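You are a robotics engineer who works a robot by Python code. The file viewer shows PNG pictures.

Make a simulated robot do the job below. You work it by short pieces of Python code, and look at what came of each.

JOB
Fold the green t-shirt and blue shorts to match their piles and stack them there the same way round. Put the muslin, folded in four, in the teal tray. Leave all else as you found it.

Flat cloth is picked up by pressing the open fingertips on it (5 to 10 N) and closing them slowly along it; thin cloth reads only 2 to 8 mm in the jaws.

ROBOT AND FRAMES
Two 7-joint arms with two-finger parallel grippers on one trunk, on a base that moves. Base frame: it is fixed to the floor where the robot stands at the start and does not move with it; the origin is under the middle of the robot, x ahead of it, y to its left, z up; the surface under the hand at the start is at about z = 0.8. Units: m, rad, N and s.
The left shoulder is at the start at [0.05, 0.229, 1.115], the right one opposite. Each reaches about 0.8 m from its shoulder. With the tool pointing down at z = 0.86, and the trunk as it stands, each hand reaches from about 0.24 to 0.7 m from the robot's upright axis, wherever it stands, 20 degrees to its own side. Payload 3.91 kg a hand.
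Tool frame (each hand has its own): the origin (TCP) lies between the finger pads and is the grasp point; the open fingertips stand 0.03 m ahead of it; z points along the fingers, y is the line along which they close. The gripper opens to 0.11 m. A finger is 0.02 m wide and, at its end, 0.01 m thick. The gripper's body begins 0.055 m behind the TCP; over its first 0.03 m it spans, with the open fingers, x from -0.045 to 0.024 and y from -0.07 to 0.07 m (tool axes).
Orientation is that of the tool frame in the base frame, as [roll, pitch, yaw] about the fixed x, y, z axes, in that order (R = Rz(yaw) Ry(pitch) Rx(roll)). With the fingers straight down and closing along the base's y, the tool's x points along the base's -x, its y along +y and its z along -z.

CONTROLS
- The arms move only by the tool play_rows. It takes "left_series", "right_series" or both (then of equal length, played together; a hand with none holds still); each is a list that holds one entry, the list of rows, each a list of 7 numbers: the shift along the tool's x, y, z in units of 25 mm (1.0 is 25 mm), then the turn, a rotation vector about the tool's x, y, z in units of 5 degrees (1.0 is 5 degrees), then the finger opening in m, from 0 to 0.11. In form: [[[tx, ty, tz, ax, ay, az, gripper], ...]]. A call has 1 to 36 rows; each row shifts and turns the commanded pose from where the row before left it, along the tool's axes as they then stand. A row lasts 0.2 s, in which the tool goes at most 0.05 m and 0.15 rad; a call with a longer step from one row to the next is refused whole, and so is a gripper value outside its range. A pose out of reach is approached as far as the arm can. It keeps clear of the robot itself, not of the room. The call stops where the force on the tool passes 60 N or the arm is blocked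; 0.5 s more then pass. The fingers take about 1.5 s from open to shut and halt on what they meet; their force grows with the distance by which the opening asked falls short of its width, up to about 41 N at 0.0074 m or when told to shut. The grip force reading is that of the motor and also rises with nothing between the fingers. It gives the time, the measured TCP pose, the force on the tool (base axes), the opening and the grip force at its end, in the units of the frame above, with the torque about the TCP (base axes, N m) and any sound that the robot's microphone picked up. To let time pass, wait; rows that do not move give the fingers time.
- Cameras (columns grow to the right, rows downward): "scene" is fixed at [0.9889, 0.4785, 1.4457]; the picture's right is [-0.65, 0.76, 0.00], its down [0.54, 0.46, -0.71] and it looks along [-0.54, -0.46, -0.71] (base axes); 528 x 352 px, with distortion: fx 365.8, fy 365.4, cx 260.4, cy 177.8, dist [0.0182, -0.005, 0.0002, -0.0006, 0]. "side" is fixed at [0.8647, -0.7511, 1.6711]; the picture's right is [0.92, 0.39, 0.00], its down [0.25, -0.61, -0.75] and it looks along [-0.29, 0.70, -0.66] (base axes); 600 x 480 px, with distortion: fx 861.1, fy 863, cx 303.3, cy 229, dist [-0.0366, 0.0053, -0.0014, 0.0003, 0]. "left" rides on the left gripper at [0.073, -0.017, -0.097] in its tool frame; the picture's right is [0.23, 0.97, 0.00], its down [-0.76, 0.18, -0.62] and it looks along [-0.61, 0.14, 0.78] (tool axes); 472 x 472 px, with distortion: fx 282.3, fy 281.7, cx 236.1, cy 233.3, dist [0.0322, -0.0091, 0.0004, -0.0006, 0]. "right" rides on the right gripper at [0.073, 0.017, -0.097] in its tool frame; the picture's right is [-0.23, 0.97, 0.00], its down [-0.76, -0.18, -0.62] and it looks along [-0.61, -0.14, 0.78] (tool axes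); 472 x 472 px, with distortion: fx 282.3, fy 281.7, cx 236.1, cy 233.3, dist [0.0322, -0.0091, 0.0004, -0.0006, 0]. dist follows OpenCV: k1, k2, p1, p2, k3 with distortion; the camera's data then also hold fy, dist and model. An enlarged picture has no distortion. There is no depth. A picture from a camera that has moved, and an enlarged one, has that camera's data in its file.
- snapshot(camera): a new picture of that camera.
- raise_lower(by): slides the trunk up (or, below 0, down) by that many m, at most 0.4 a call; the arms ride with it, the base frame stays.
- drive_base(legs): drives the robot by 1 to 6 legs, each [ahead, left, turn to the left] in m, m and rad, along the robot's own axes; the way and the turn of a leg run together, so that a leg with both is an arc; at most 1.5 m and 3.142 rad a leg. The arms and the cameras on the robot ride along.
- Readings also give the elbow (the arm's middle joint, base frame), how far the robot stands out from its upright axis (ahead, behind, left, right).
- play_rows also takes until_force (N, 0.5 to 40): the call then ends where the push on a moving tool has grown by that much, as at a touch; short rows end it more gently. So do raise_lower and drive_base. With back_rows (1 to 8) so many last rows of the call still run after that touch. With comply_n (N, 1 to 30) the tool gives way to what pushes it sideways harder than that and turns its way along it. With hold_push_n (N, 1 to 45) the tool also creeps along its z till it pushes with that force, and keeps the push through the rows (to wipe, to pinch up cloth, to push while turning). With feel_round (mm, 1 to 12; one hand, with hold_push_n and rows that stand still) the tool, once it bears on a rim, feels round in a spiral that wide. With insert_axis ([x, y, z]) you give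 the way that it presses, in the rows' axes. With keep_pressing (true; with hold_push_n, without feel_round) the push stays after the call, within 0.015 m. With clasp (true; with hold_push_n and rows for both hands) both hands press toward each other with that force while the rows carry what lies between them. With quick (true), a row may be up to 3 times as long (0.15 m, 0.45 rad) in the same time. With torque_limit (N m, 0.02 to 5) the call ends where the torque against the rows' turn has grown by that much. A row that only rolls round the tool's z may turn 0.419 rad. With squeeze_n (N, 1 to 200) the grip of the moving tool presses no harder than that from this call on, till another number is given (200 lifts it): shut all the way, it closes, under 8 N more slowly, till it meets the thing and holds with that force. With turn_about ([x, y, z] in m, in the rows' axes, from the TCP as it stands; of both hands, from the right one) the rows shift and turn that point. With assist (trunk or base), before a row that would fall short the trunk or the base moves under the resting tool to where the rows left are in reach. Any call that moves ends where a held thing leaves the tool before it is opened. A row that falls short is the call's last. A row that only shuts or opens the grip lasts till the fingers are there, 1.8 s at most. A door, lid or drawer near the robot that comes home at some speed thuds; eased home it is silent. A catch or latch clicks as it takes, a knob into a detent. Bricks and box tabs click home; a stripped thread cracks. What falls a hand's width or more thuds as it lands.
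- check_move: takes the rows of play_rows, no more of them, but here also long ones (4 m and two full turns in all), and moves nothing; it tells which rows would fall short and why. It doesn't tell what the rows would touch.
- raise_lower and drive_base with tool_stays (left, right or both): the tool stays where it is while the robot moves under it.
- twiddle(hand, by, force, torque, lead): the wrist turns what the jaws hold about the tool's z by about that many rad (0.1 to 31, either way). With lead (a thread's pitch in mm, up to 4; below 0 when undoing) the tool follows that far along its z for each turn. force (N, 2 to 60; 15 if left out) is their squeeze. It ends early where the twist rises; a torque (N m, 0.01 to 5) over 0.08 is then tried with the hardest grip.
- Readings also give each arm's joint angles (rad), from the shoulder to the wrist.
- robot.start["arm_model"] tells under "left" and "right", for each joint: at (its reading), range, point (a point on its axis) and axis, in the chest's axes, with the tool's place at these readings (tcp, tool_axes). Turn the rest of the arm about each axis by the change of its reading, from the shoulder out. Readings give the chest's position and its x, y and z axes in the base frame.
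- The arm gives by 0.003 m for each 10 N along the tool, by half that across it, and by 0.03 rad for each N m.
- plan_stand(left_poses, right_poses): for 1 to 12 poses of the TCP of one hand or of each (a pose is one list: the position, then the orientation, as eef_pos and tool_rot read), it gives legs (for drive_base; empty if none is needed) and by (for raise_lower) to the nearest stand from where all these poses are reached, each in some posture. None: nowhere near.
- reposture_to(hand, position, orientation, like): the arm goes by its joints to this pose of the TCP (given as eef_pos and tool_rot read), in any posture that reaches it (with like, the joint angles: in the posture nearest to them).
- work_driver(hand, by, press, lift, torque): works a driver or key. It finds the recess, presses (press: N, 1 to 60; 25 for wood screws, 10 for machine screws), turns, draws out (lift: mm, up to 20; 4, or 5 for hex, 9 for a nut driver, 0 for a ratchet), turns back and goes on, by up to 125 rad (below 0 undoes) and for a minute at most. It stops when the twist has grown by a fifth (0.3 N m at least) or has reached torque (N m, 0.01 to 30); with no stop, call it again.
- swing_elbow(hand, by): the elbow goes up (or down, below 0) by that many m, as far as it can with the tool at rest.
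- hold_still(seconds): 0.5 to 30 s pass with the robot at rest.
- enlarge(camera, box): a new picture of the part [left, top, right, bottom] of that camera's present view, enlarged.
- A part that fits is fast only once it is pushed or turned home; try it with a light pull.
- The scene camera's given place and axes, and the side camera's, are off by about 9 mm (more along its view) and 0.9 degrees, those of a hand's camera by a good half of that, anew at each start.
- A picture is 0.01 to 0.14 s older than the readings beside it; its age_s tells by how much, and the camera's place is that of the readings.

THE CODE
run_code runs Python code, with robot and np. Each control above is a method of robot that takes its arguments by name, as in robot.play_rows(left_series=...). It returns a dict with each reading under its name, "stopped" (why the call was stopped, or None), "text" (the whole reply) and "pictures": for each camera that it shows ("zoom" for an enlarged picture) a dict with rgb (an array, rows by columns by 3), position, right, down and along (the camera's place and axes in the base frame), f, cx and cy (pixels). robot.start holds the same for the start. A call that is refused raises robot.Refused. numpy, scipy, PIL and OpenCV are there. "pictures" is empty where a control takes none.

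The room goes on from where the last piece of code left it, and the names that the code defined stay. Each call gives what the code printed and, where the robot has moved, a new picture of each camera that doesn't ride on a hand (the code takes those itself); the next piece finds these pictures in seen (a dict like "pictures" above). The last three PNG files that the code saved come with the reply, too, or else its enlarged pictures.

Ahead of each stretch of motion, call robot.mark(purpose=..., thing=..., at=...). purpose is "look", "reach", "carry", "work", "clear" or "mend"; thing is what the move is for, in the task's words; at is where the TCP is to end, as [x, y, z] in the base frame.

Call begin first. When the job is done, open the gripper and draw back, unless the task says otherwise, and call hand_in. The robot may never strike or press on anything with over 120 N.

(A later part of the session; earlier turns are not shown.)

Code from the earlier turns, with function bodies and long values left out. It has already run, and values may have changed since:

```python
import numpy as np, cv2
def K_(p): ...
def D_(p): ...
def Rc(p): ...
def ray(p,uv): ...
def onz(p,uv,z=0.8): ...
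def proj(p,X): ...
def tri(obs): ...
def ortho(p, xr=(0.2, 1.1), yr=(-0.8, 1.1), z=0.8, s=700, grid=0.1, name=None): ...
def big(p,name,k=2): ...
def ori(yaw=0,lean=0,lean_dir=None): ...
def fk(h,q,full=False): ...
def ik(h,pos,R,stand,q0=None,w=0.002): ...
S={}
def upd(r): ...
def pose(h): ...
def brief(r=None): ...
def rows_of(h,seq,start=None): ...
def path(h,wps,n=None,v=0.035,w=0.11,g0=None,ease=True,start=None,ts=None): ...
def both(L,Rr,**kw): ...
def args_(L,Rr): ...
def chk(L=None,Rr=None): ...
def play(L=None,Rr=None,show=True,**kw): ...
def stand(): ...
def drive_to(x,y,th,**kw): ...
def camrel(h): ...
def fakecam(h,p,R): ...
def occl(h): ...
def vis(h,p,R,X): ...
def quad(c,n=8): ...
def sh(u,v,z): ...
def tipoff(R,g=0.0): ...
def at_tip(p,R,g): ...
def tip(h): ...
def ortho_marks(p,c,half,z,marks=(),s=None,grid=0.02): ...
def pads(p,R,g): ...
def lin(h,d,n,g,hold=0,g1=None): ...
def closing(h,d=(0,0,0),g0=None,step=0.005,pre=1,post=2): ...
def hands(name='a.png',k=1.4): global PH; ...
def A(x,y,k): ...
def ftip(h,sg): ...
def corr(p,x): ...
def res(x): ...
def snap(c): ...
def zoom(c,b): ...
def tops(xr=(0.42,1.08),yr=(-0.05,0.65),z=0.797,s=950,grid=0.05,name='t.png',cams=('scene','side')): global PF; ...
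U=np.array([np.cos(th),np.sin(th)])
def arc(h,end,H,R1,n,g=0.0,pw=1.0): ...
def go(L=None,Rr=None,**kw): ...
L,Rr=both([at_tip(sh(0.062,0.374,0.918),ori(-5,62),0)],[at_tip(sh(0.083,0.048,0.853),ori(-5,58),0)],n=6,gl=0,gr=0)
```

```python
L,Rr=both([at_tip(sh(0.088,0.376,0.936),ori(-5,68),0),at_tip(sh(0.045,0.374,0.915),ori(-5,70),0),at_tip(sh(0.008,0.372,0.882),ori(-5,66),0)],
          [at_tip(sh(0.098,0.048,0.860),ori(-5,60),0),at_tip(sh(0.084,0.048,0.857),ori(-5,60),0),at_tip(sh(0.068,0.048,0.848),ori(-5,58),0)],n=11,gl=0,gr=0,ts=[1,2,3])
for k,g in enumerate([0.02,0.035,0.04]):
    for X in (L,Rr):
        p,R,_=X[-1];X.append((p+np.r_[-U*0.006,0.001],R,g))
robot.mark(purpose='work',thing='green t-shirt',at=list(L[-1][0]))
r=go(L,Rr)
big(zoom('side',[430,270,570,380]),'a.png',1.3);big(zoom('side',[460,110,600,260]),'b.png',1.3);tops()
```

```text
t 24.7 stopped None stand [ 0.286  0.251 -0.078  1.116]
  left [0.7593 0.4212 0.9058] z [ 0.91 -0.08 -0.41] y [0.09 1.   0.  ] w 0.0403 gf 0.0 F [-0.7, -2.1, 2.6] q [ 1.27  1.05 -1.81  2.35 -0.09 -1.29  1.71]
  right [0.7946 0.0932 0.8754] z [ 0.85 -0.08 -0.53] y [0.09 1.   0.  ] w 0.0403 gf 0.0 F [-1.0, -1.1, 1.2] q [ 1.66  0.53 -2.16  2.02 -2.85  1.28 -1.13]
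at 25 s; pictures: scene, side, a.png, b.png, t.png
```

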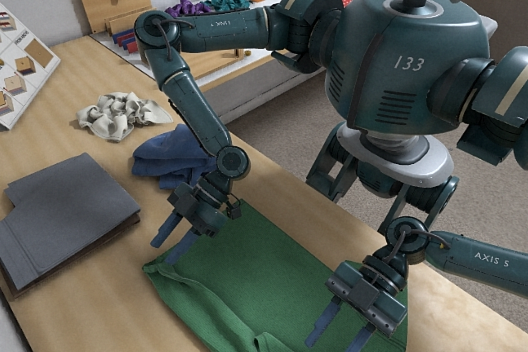

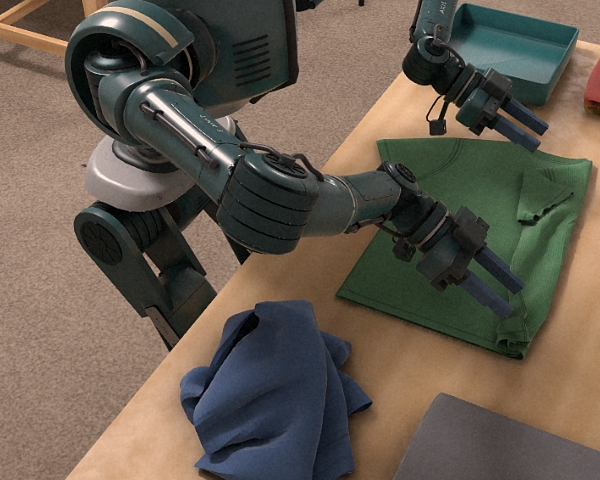

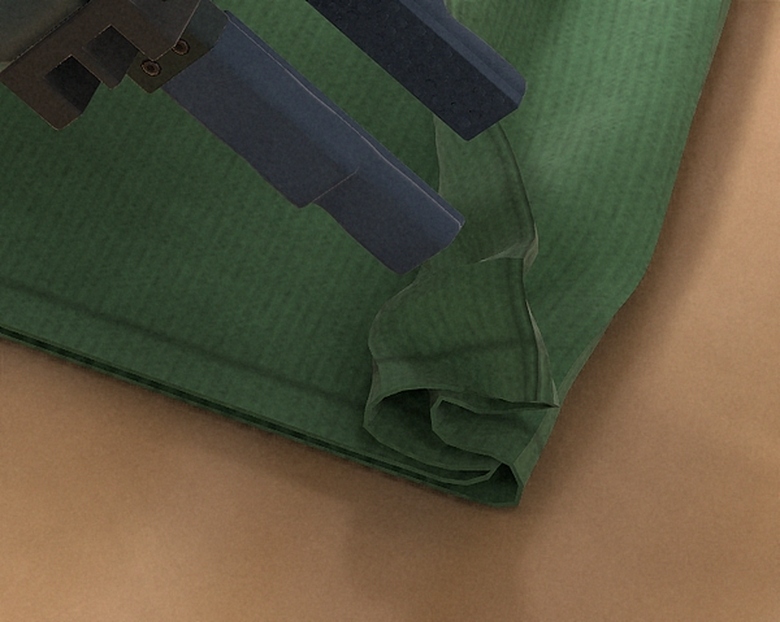

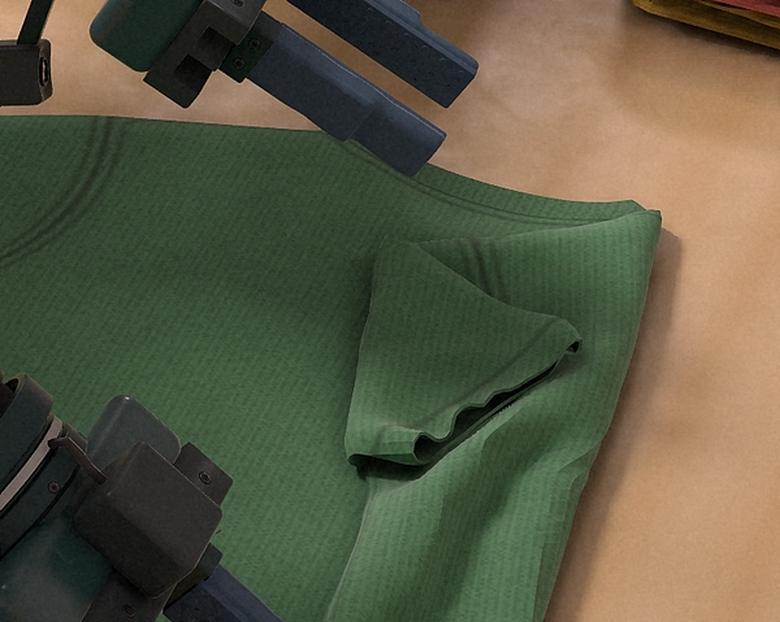

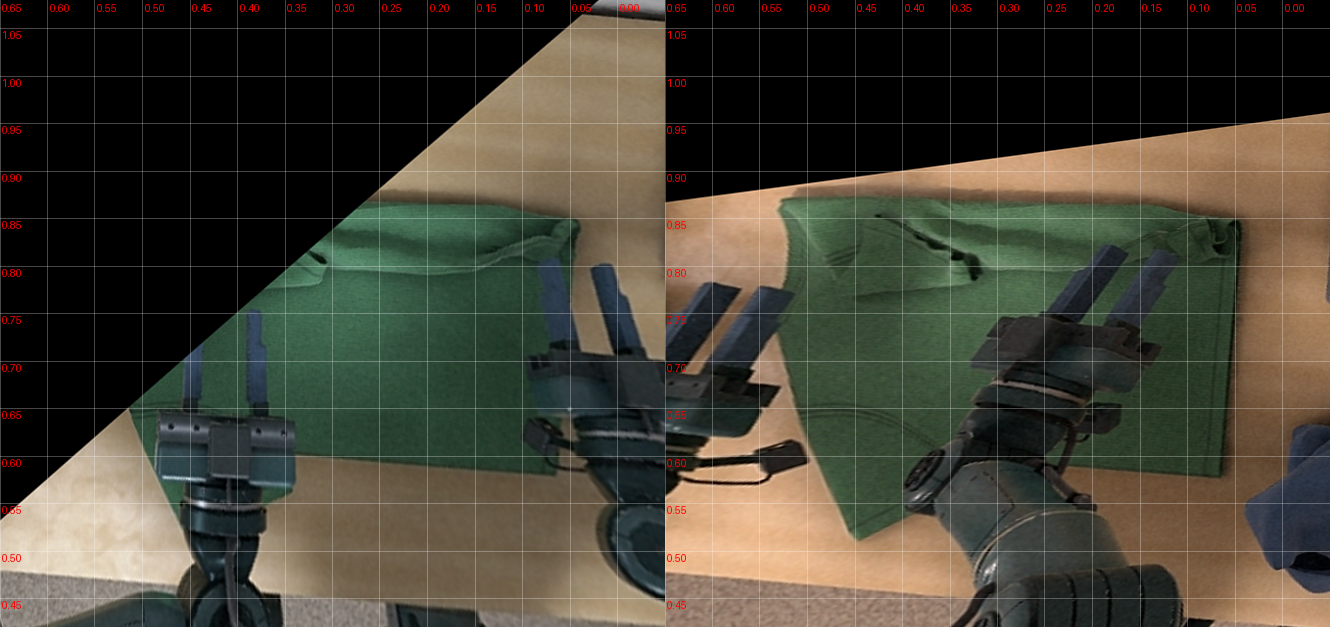

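```python
Za=zoom('side',[480,305,550,365]);Zb=zoom('scene',[135,245,205,300])
big(Za,'a.png',1.5);big(Zb,'b.png',1.7)
```

```text
at 25 s; pictures: a.png, b.png
```

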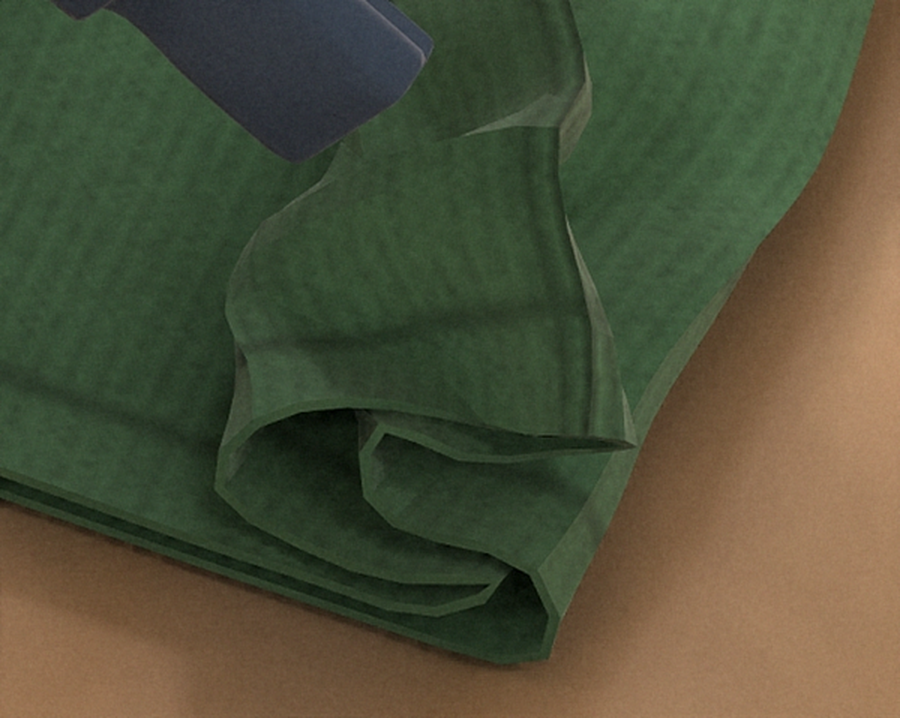

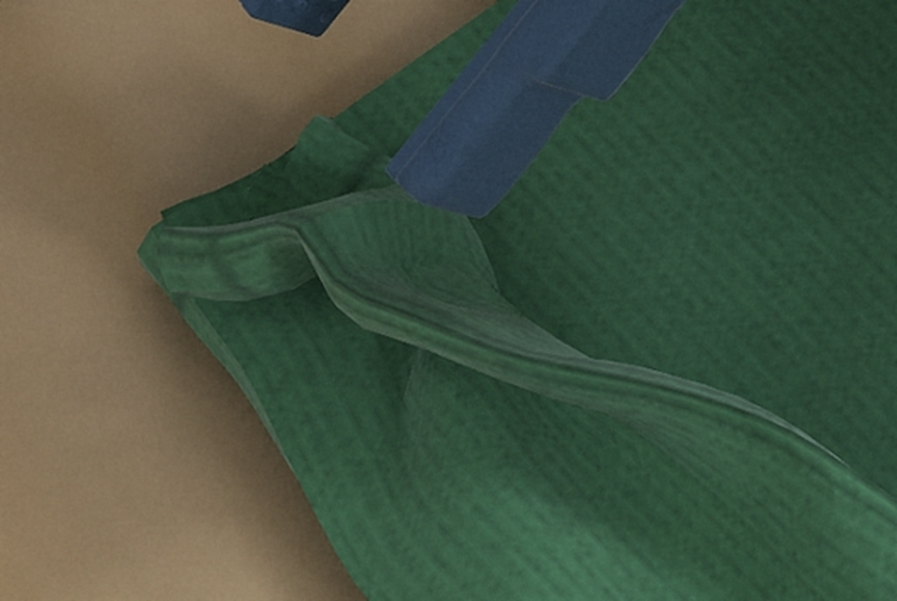

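```python
print(tri([(Za,A(635,445,1.5)),(Zb,A(162,211,1.7))]))
print(tri([(Za,A(540,570,1.5)),(Zb,A(139,252,1.7))]))
print(tri([(Za,A(218,485,1.5)),(Zb,A(318,118,1.7))]))
print(tri([(Za,A(588,95,1.5)),(Zb,A(300,228,1.7))]))
Zc=zoom('side',[365,125,425,190]);big(Zc,'a.png',1.2)
RX=ori(-95)
L=path('left',[at_tip(sh(-0.14,0.375,0.87),ori(-60,25,-5),0.037),at_tip(sh(-0.262,0.372,0.822),RX,0.034)],n=22)
Rr=path('right',[at_tip(sh(0.115,0.036,0.85),ori(-75,10,-5),0.034),at_tip(sh(0.128,0.036,0.812),RX,0.034)],n=22)
for h,X in(('left',L),('right',Rr)):
    q=S[h+'_joint angles']
    for p,R,g in X[::3]: q,e1,e2=ik(h,p,R,stand(),q)
    print(h,q.round(2),e1,e2)
```

```text
(array([0.8497701 , 0.05638731, 0.8225006 ]), [20.615667122732276, 11.731602302780843])
(array([0.84851121, 0.04899355, 0.80555048]), [12.500884087298864, 6.729776339586262])
(array([0.8109516 , 0.0496855 , 0.80413935]), [0.48697438740492477, 0.09370181428494777])
(array([0.83764899, 0.08888336, 0.83976319]), [5.071115987910361, 3.130674470770652])
left [ 1.84  0.98 -2.25  2.47  1.41 -1.19 -0.12] 0.023139946557721672 0.10651068200734211
right [ 1.45  0.2  -1.63  0.76 -1.59  1.42 -1.  ] 1.1844437304690246e-05 6.0282960205882006e-05
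at 25 s; pictures: a.png
```

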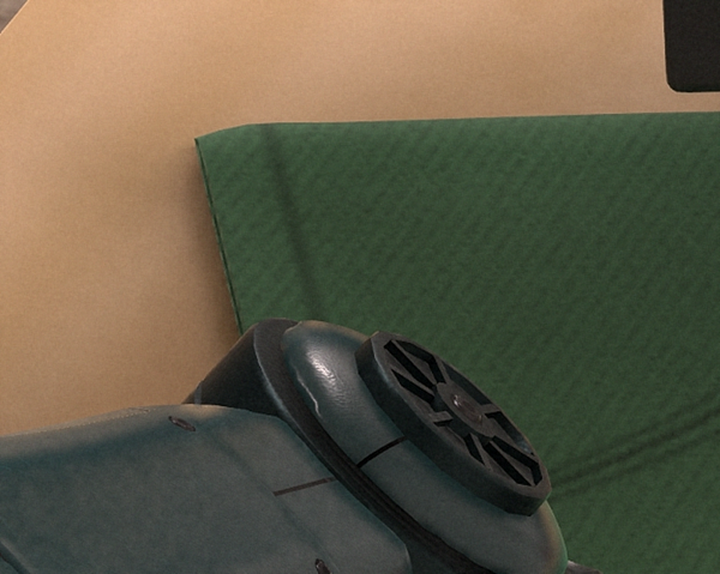

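```python
def reach(h,poses,st,q=None):
    q=S[h+'_joint angles'] if q is None else q
    for p,R,*_ in poses:
        q,e1,e2=ik(h,p,R,st,q);q,e1,e2=ik(h,p,R,st,q);print(' ',h,np.round(p,3),q.round(2),round(e1,3),round(e2,3))
for dz in [0.07,0.1]:
    st=stand();st[3]+=dz;print(dz)
    reach('left',[at_tip(sh(-0.14,0.375,0.87),ori(-60,25,-5),0),at_tip(sh(-0.262,0.372,0.796),RX,0),at_tip(sh(-0.1,0.372,0.92),RX,0),at_tip(sh(0.04,0.372,0.825),ori(-95,20,175),0)],st)
    reach('right',[at_tip(sh(0.122,0.033,0.808),RX,0),at_tip(sh(-0.165,0.02,0.796),RX,0),at_tip(sh(-0.06,0.02,0.815),ori(-95,40,175),0)],st)
```

```text
0.07
  left [0.645 0.426 0.9  ] [ 1.5   1.04 -2.02  2.45  0.68 -1.27  0.65] 0.0 0.0
  left [0.531 0.441 0.826] [ 1.44  0.98 -2.26  2.44  0.87 -1.15  0.05] 0.0 0.0
  left [0.693 0.427 0.95 ] [ 1.72  0.92 -1.91  2.07  1.55 -1.34 -0.44] 0.0 0.0
  left [0.842 0.414 0.853] [ 1.38  0.34 -1.8   0.79  1.8  -1.56 -1.15] 0.0 0.0
  right [0.884 0.07  0.838] [ 1.25  0.15 -1.42  0.65 -1.84  1.38 -1.06] 0.0 0.0
  right [0.597 0.082 0.826] [ 0.96  0.77 -1.51  2.12 -2.13  1.49 -0.21] 0.0 0.0
  right [0.721 0.071 0.838] [ 1.07  0.29 -1.28  0.92 -1.62  1.96 -0.91] 0.0 0.0
0.1
  left [0.645 0.426 0.9  ] [ 1.46  1.   -2.1   2.4   0.58 -1.22  0.71] 0.0 0.0
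  left [0.531 0.441 0.826] [ 1.43  0.91 -2.35  2.36  0.8  -1.06  0.12] 0.0 0.0
  left [0.693 0.427 0.95 ] [ 1.72  0.89 -2.01  2.05  1.5  -1.24 -0.43] 0.0 0.0
  left [0.842 0.414 0.853] [ 1.34  0.29 -1.83  0.69  1.81 -1.51 -1.2 ] 0.0 0.0
  right [0.884 0.07  0.838] [ 1.2   0.09 -1.4   0.53 -1.87  1.32 -1.12] 0.0 0.0
  right [0.597 0.082 0.826] [ 0.87  0.75 -1.49  2.05 -2.21  1.45 -0.24] 0.0 0.0
  right [0.721 0.071 0.838] [ 1.03  0.24 -1.25  0.81 -1.7   1.93 -0.98] 0.0 0.0
at 25 s; pictures: none, as the robot has not moved
```

```python
robot.mark(purpose='clear',thing='green t-shirt',at=list(pose('left')[0]+[0,0,0.075]))
upd(robot.raise_lower(by=0.075));brief()
R1=path('right',[at_tip(sh(0.118,0.033,0.865),ori(-85,6,-5),0.034),at_tip(sh(0.125,0.033,0.813),RX,0.034)],n=18,w=0.125)
R2=path('right',[at_tip(sh(0.05,0.033,0.811),RX,0.034),at_tip(sh(0.0,0.031,0.806),RX,0.034),at_tip(sh(-0.04,0.029,0.806),RX,0.034),at_tip(sh(-0.07,0.027,0.82),RX,0.034)],n=12,start=R1[-1][:2],g0=0.034)
Rr=R1+R2
L=path('left',[at_tip(sh(-0.14,0.375,0.89),ori(-60,25,-5),0.037),at_tip(sh(-0.25,0.372,0.835),RX,0.034)],n=30)
print(np.abs(np.array(rows_of('right',Rr))).max(0))
robot.mark(purpose='work',thing='green t-shirt',at=list(Rr[-1][0]))
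r=go(L,Rr)
big(zoom('side',[430,270,570,380]),'a.png',1.3);hands('b.png');tops()
```

```text
t 26.3 stopped None stand [ 0.286  0.251 -0.078  1.188]
  left [0.7592 0.4209 0.9802] z [ 0.91 -0.08 -0.41] y [0.09 1.   0.  ] w 0.0403 gf 0.0 F [-0.7, -2.1, 2.5] q [ 1.31  1.05 -1.84  2.36 -0.08 -1.3   1.72]
  right [0.7945 0.0936 0.9501] z [ 0.85 -0.08 -0.53] y [0.09 1.   0.  ] w 0.0403 gf 0.2 F [-1.0, -0.7, 1.4] q [ 1.67  0.53 -2.17  2.03 -2.84  1.28 -1.13]
[0.11760782 0.78561171 0.90417086 0.5419943  0.64771396 1.10380767
 0.04003833]
t 33.3 stopped None stand [ 0.285  0.251 -0.078  1.19 ]
  left [0.5426 0.4403 0.8653] z [ 0.  0. -1.] y [ 1.   -0.09  0.  ] w 0.0343 gf 0.0 F [0.0, 0.0, 0.1] q [ 1.51  1.03 -2.16  2.49  1.01 -1.22 -0.02]
  right [0.6927 0.0799 0.8497] z [ 0. -0. -1.] y [ 1.   -0.08  0.  ] w 0.0343 gf 0.1 F [0.3, 0.2, 0.4] q [ 1.32  0.65 -1.74  1.81 -1.85  1.31 -0.35]
at 35 s; pictures: scene, side, a.png, b.png, t.png
```

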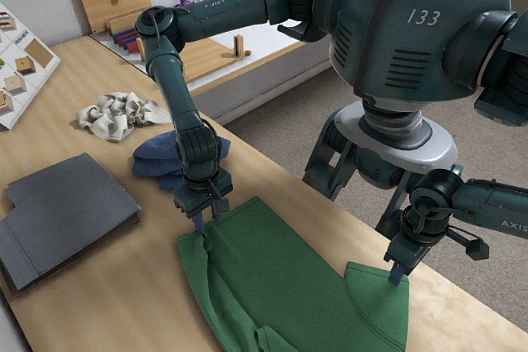

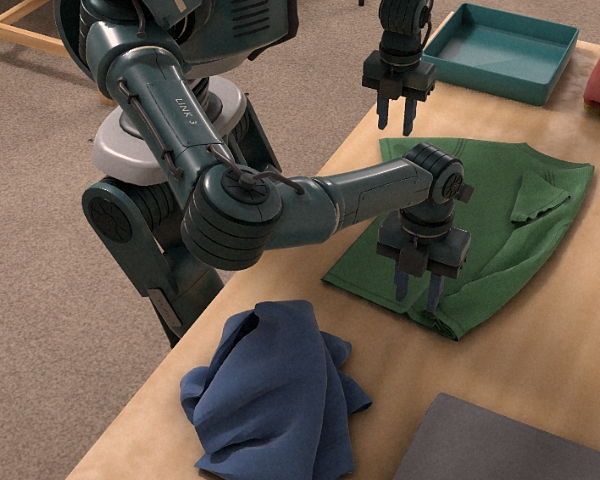

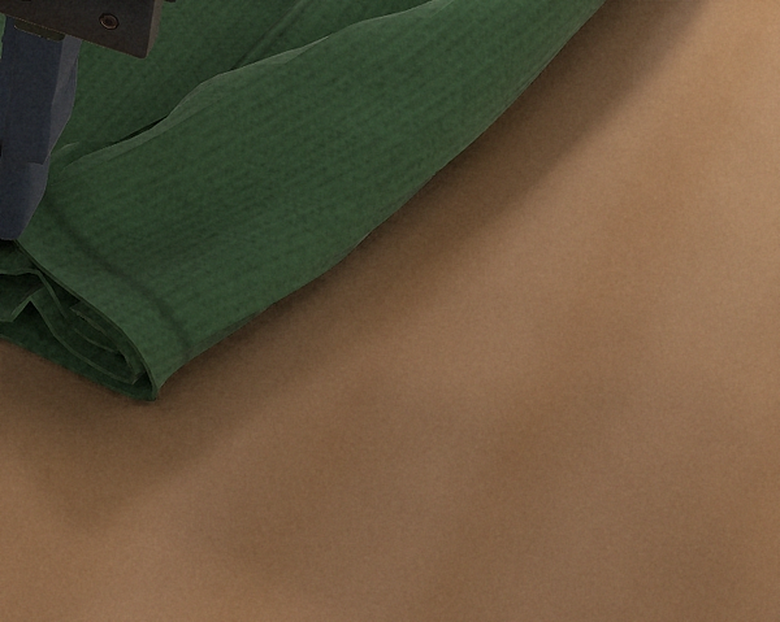

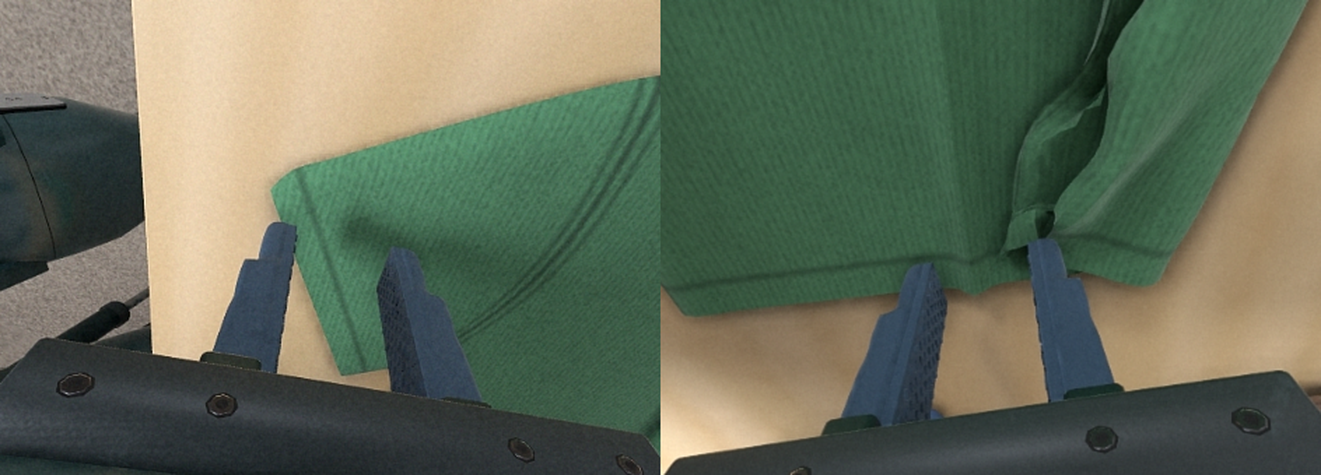

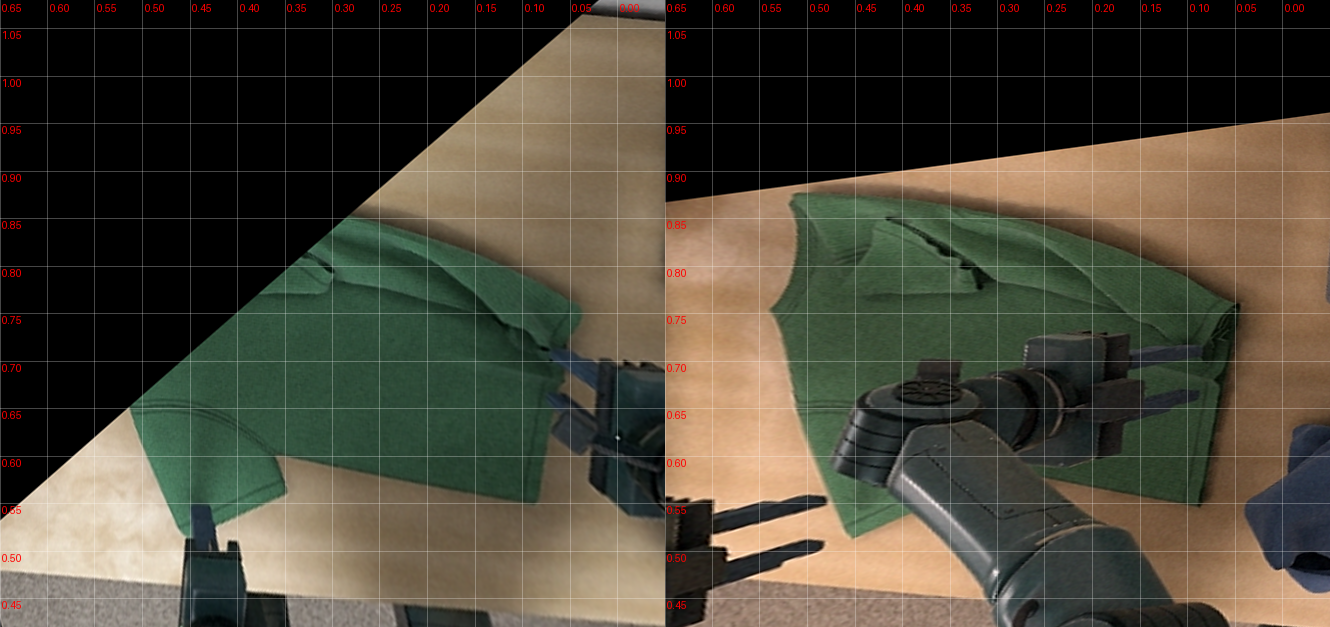

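```python
Za=zoom('side',[395,280,485,350]);Zb=zoom('scene',[165,205,245,290]);Zr=zoom('right',[200,0,472,230])
big(Za,'a.png',1.6);big(Zb,'b.png',1.8);big(Zr,'c.png',2)
```

```text
at 38 s; pictures: a.png, b.png, c.png
```

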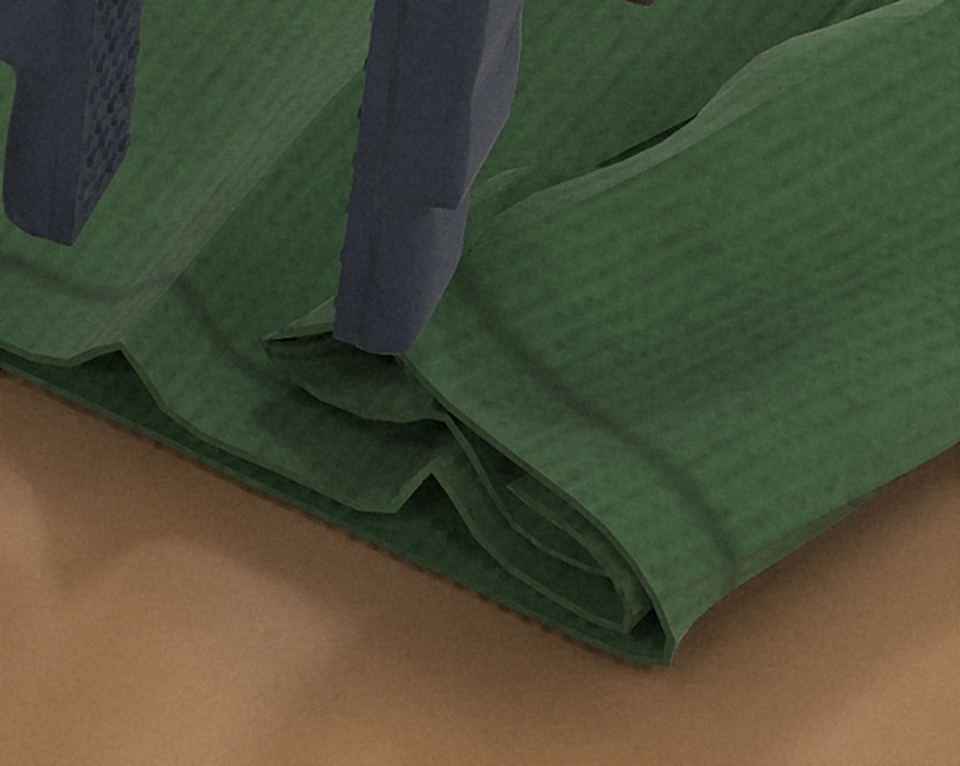

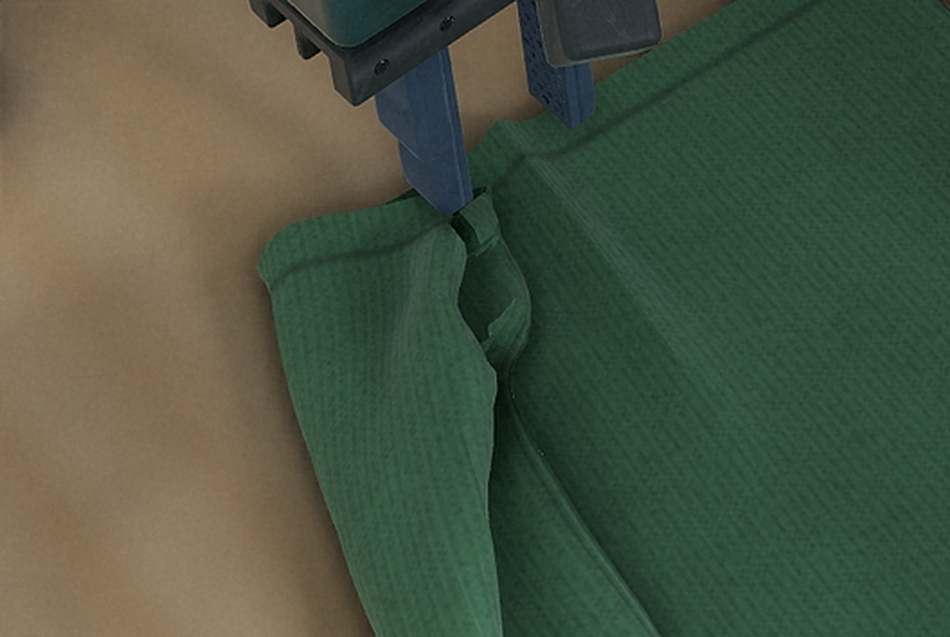

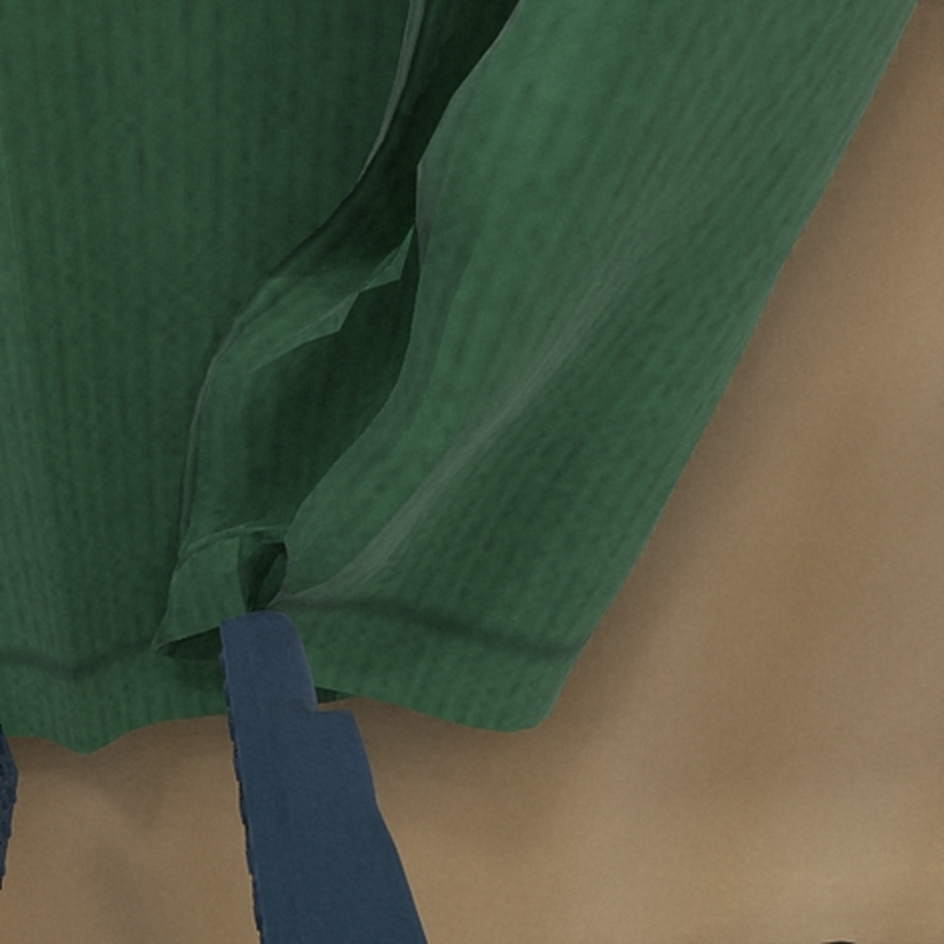

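```python
for nm,o in {'corner':[(Za,A(266,342,1.6)),(Zb,A(488,187,1.8)),(Zr,A(156,650,2))],
 'foldcorner':[(Za,A(665,640,1.6)),(Zb,A(262,262,1.8)),(Zr,A(545,715,2))],
 'ridge':[(Za,A(122,347,1.6)),(Zb,A(498,123,1.8)),(Zr,A(88,750,2))],
 'zcrease':[(Za,A(760,48,1.6)),(Zb,A(496,375,1.8)),(Zr,A(418,165,2))],
 'edge':[(Zb,A(530,305,1.8)),(Zr,A(215,355,2))],
 'edge2':[(Zb,A(500,238,1.8)),(Zr,A(181,555,2))],
 'crease2':[(Zb,A(460,232,1.8)),(Zr,A(286,545,2))]}.items():
    X,e=tri(o);print(nm,X.round(4),np.round(e,1))
print(tip('right'))
Zb2=zoom('scene',[190,215,220,245]);big(Zb2,'b.png',1.6);Za2=zoom('side',[410,295,450,330]);big(Za2,'a.png',1.4)
```

```text
corner [0.6984 0.0759 0.8006] [3.3 3.4 6.5]
foldcorner [0.7592 0.0447 0.8004] [6.3 1.  5.4]
ridge [0.6823 0.0637 0.8053] [3.1 3.2 6.2]
zcrease [0.7467 0.1338 0.8181] [ 7.9  4.7 15.6]
edge [0.7191 0.1164 0.802 ] [5.  9.5]
edge2 [0.7052 0.0865 0.7917] [3.1 5. ]
crease2 [0.7215 0.0923 0.8156] [ 5.5 10. ]
[0.69281968 0.08003713 0.81969937]
at 40 s; pictures: b.png, a.png
```

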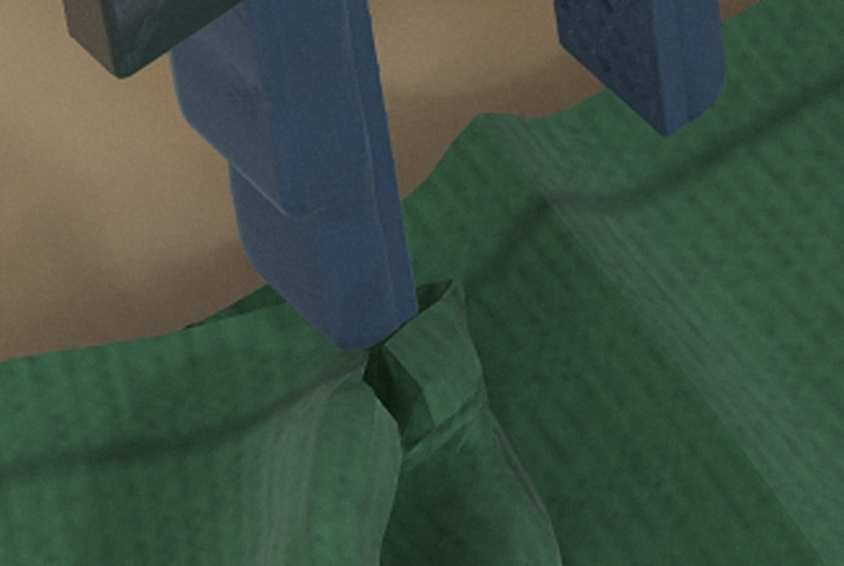

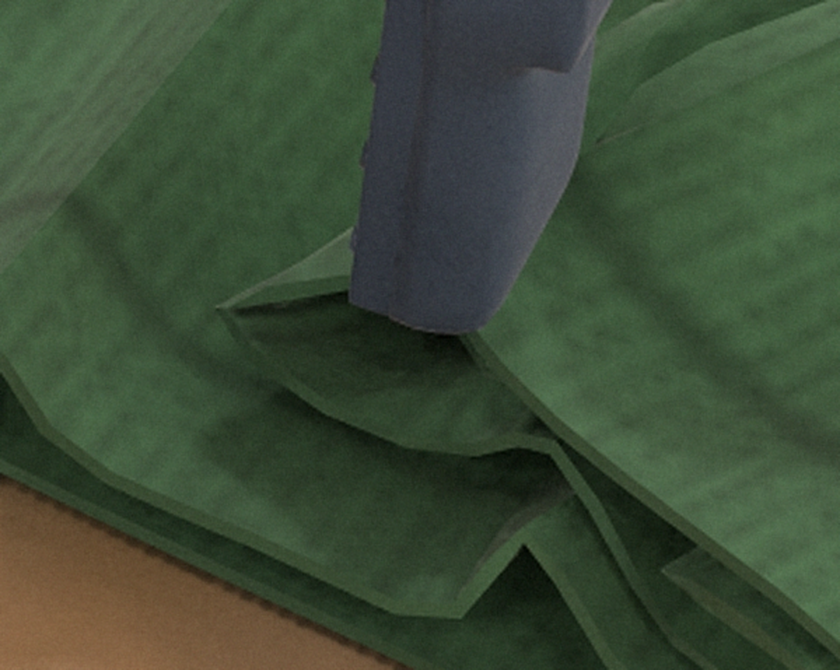

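```python
p,R=pose('right');g=0.0343
fc={'far_in_-y':p+R.apply([-0.009,g/2,0.03]),'far_in_+y':p+R.apply([0.009,g/2,0.03]),'near_in_+y':p+R.apply([0.009,-g/2,0.03]),'near_in_-y':p+R.apply([-0.009,-g/2,0.03])}
for k,X in fc.items(): print(k,X.round(4),(proj(Za2,X)*1.4).round(),(proj(Zb2,X)*1.6).round(),(proj(Zr,X)*2).round())
def shift(p,X,uv):
    q=dict(p);d=np.array(uv)-proj(p,X)[0];q['cx']=p['cx']+d[0];q['cy']=p['cy']+d[1];return q
Za3=shift(Za2,fc['far_in_-y'],A(350,302,1.4));Zb3=shift(Zb2,fc['near_in_+y'],A(665,134,1.6));Zr3=shift(Zr,fc['far_in_+y'],A(222,622,2))
for nm,o in {'corner':[(Za3,A(218,307,1.4)),(Zb3,A(452,280,1.6)),(Zr3,A(156,650,2))],'edge2':[(Zb3,A(488,402,1.6)),(Zr3,A(181,555,2))],'ridge':[(Zb3,A(482,114,1.6)),(Zr3,A(88,750,2))],'ridge2':[(Zb3,A(547,198,1.6)),(Zr3,A(72,672,2))],'crease':[(Zb3,A(397,430,1.6)),(Zr3,A(286,545,2))]}.items():
    X,e=tri(o);print(nm,X.round(4),np.round(e,1))
```

```text
far_in_-y [0.7091 0.0694 0.8198] [[360. 225.]] [[344. 208.]] [[251. 731.]]
far_in_+y [0.7106 0.0873 0.8197] [[449.  65.]] [[443. 301.]] [[232. 627.]]
near_in_+y [0.6765 0.0902 0.8196] [[  5. -86.]] [[679. 133.]] [[  2. 675.]]
near_in_-y [0.675  0.0722 0.8197] [[-88.  71.]] [[580.  44.]] [[ 36. 773.]]
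corner [0.699  0.0783 0.8057] [11.9  7.8  0.9]
edge2 [0.7064 0.0895 0.7985] [0.1 0.1]
ridge [0.6825 0.0645 0.8074] [0.5 0.3]
ridge2 [0.6843 0.0774 0.804 ] [2.5 1.5]
crease [0.7219 0.0928 0.8125] [1.6 1. ]
at 40 s; pictures: none, as the robot has not moved
```

```python
Rr=path('right',[at_tip([0.7045,0.083,0.814],RX,0.021),at_tip([0.705,0.083,0.7995],RX,0.021)],n=6,ts=[1,2])
p=Rr[-1][0]
Rr+=[(p,RX,0.021)]+[(p+np.r_[U*d,0],RX,g) for d,g in[(0.002,0.016),(0.004,0.011),(0.006,0.005),(0.007,0),(0.007,0),(0.007,0)]]
robot.mark(purpose='mend',thing='green t-shirt',at=list(Rr[-1][0]))
r=go(None,Rr);print(tip('right'))
big(zoom('side',[395,280,485,350]),'a.png',1.4);big(zoom('scene',[180,205,230,255]),'b.png',1.6);big(zoom('right',[150,80,350,230]),'c.png',1.6)
```

```text
t 42.3 stopped None stand [ 0.285  0.251 -0.078  1.19 ]
  left [0.5423 0.4404 0.8654] z [ 0.01  0.   -1.  ] y [ 1.   -0.09  0.01] w 0.0343 gf 0.1 F [0.1, 0.0, 0.1] q [ 1.51  1.03 -2.16  2.49  1.01 -1.22 -0.02]
  right [0.7121 0.083  0.8315] z [-0.    0.01 -1.  ] y [ 1.   -0.09 -0.  ] w 0.0017 gf 40.5 F [-1.3, 0.0, 5.1] q [ 1.29  0.6  -1.74  1.69 -1.85  1.28 -0.41]
[0.71203651 0.0828215  0.80149875]
at 42 s; pictures: scene, side, a.png, b.png, c.png
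```

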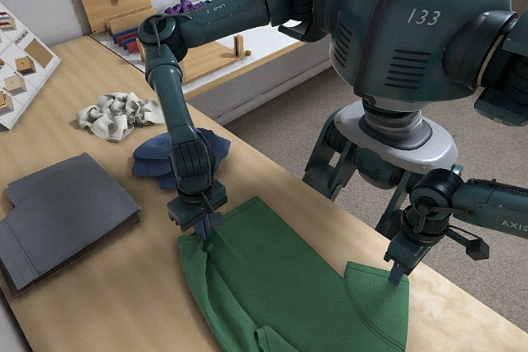

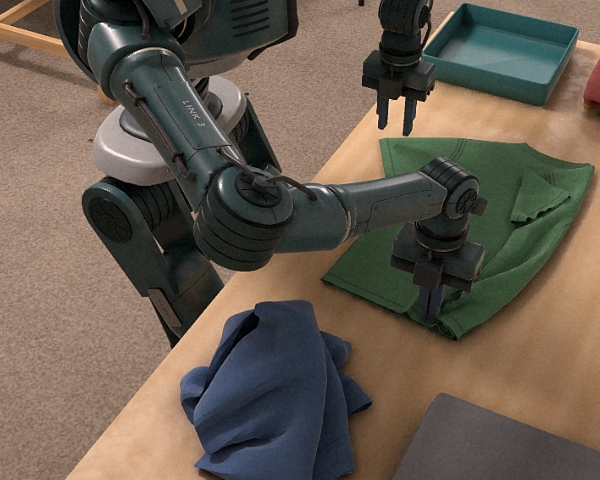

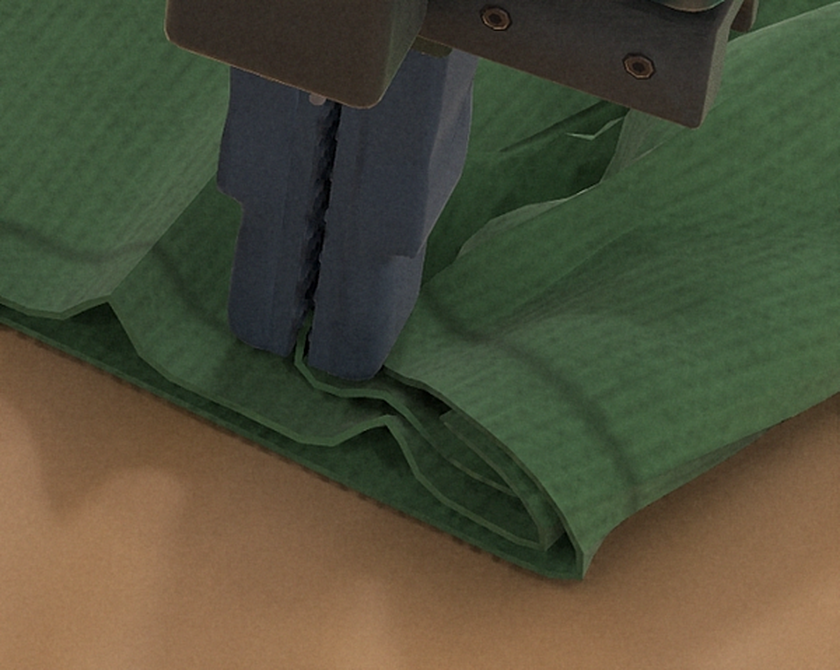

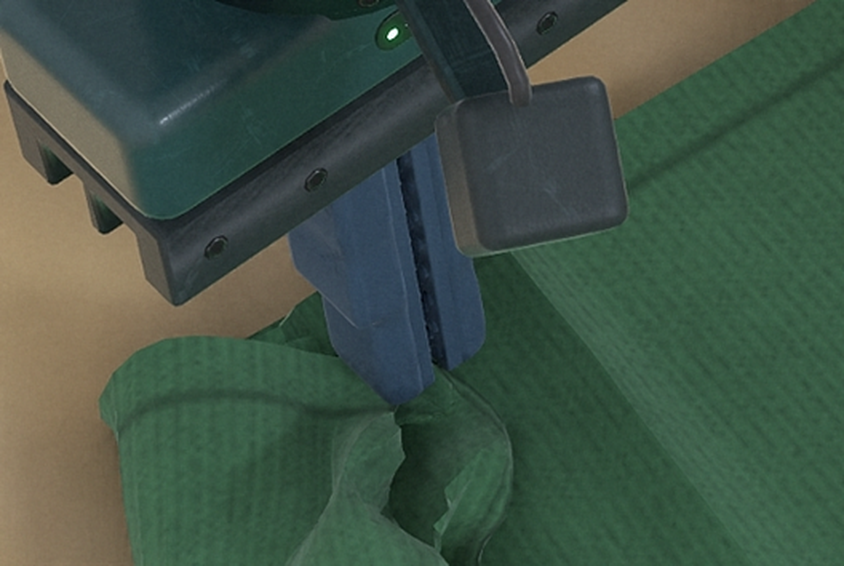

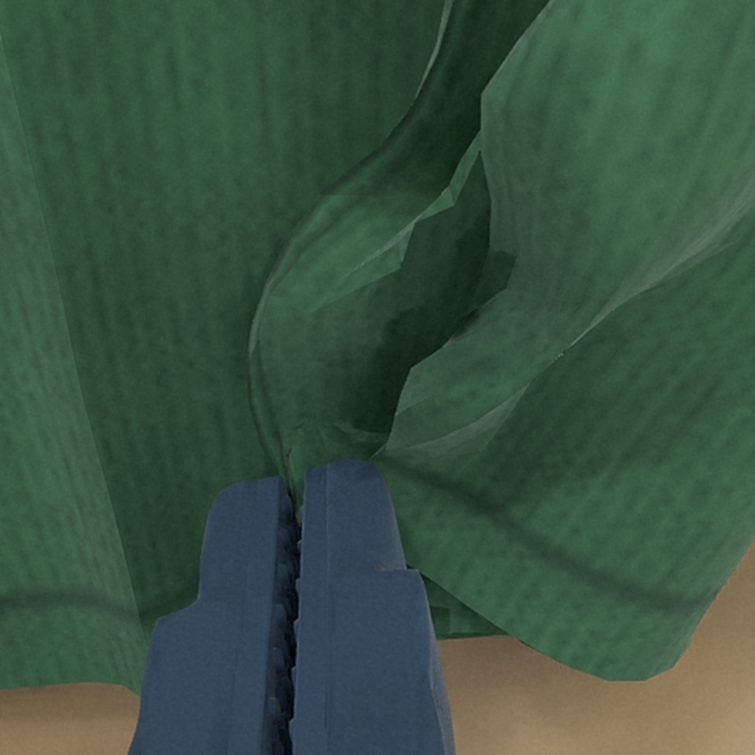

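```python
Rr=arc('right',[0.922,0.036,0.835],0.085,ori(-95,15,-5),16)
robot.mark(purpose='mend',thing='green t-shirt',at=list(Rr[-1][0]))
r=go(None,Rr);print(tip('right'))
big(zoom('side',[420,260,600,400]),'a.png',1.4);big(zoom('scene',[80,190,320,352]),'b.png',1.8);tops()
```

```text
t 46.0 stopped None stand [ 0.285  0.251 -0.078  1.191]
  left [0.5426 0.4403 0.8654] z [ 0.  0. -1.] y [ 1.   -0.09  0.  ] w 0.0343 gf 0.1 F [0.2, -0.1, 0.1] q [ 1.5   1.03 -2.16  2.48  1.   -1.22 -0.01]
  right [0.9139 0.0354 0.8616] z [ 0.26 -0.03 -0.97] y [ 0.96 -0.08  0.26] w 0.0017 gf 40.6 F [-0.3, -0.1, 0.3] q [ 1.34  0.32 -1.65  0.9  -1.82  1.11 -0.91]
[0.92170956 0.03497751 0.83263364]
at 46 s; pictures: scene, side, a.png, b.png, t.png
```

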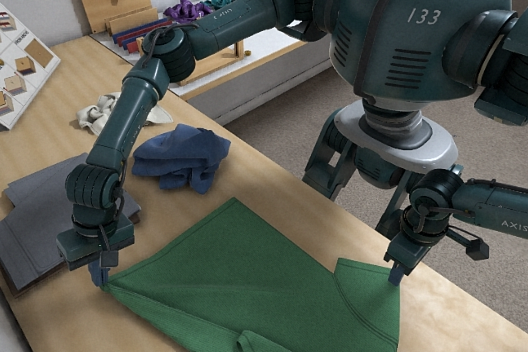

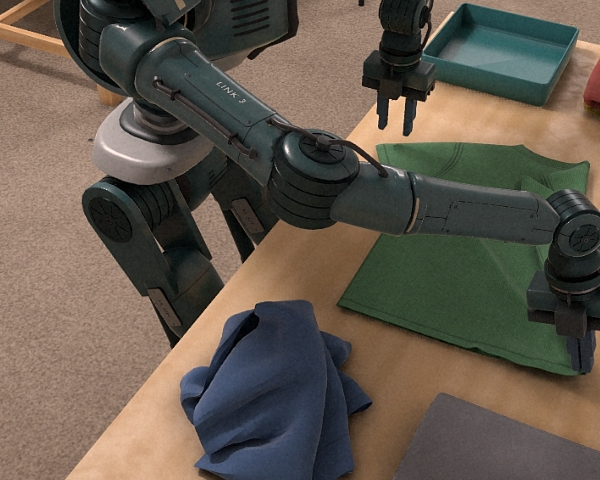

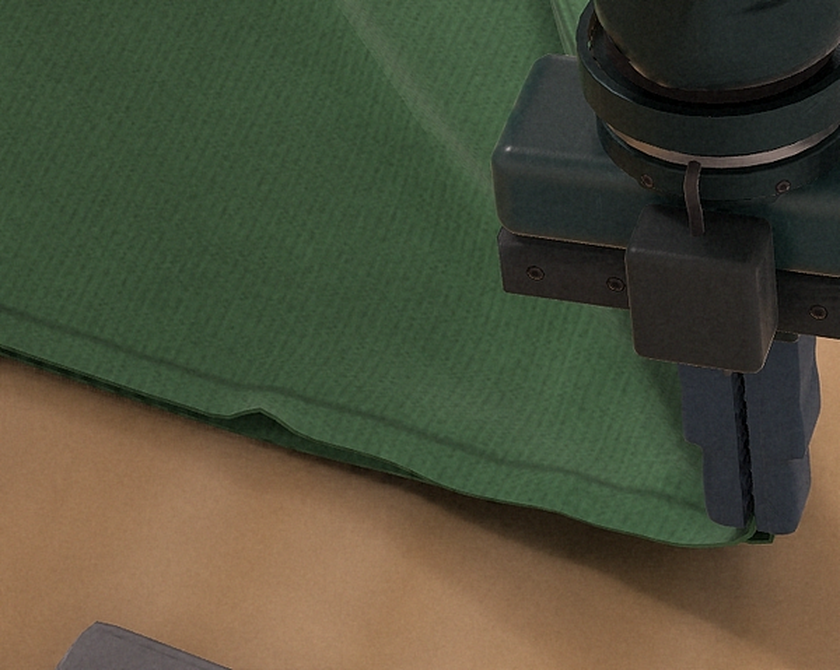

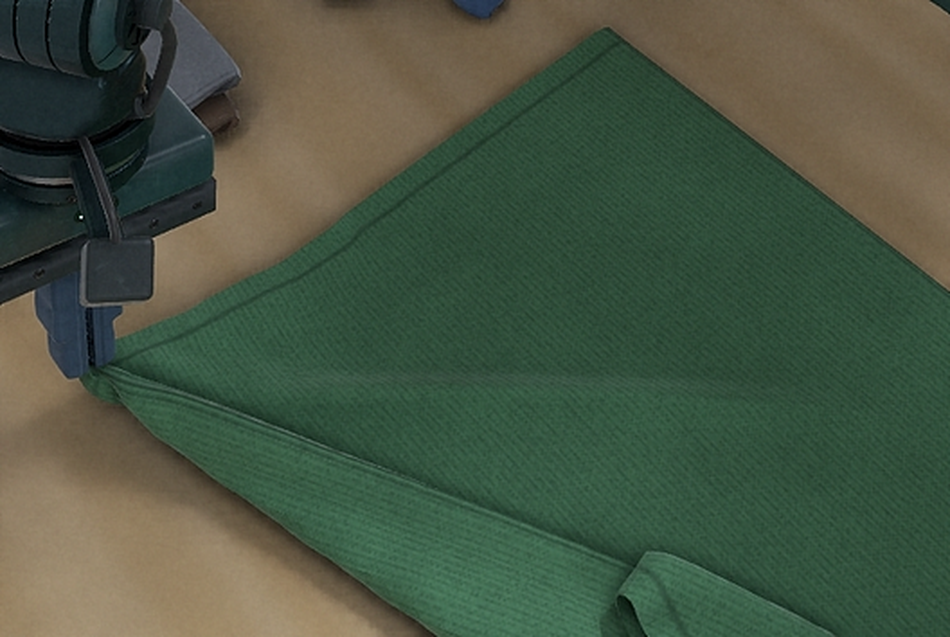

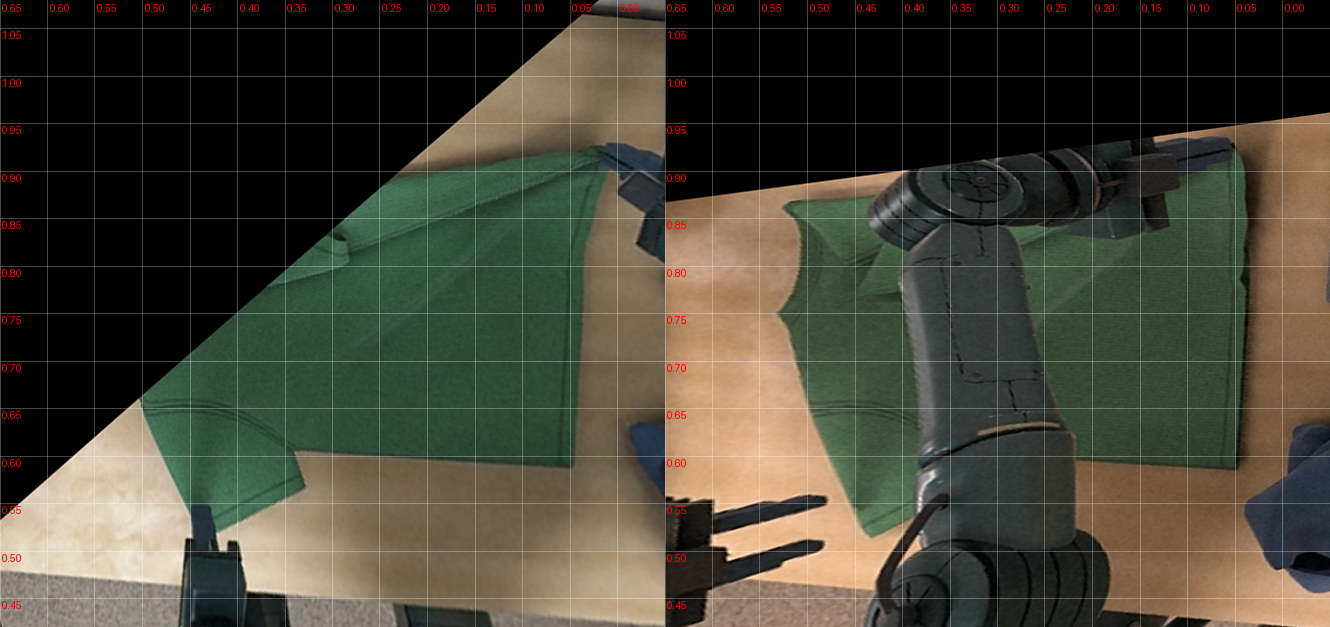

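```python
O=np.array([0.769,0.035]);th=np.radians(-4.2)
U=np.array([np.cos(th),np.sin(th)]);V=np.array([-np.sin(th),np.cos(th)])
L=path('left',[at_tip([0.70,0.425,0.865],RX,0.034),at_tip([0.842,0.402,0.842],RX,0.034)])
robot.mark(purpose='mend',thing='green t-shirt',at=list(L[-1][0]))
r=go(L,None)
Zl=zoom('left',[90,0,400,260]);big(Zl,'a.png',2)
ortho_marks(snap('left'),tip('left')+[0,0.02,0],0.13,0.808,pads(*pose('left'),0.034),s=3300).save('b.png')
Zs=zoom('side',[500,135,600,240]);big(Zs,'c.png',1.4)
```

```text
t 48.9 stopped None stand [ 0.285  0.251 -0.078  1.195]
  left [0.8424 0.4019 0.8721] z [ 0. -0. -1.] y [ 1.   -0.09  0.  ] w 0.0343 gf 0.0 F [-0.4, 0.0, 0.0] q [ 1.5   0.54 -1.9   1.29  1.62 -1.2  -0.83]
  right [0.9137 0.0359 0.8618] z [ 0.26 -0.03 -0.97] y [ 0.96 -0.08  0.26] w 0.0017 gf 40.9 F [-0.4, 0.1, 0.6] q [ 1.34  0.32 -1.66  0.89 -1.82  1.1  -0.91]
at 49 s; pictures: scene, side, a.png, b.png, c.png
```

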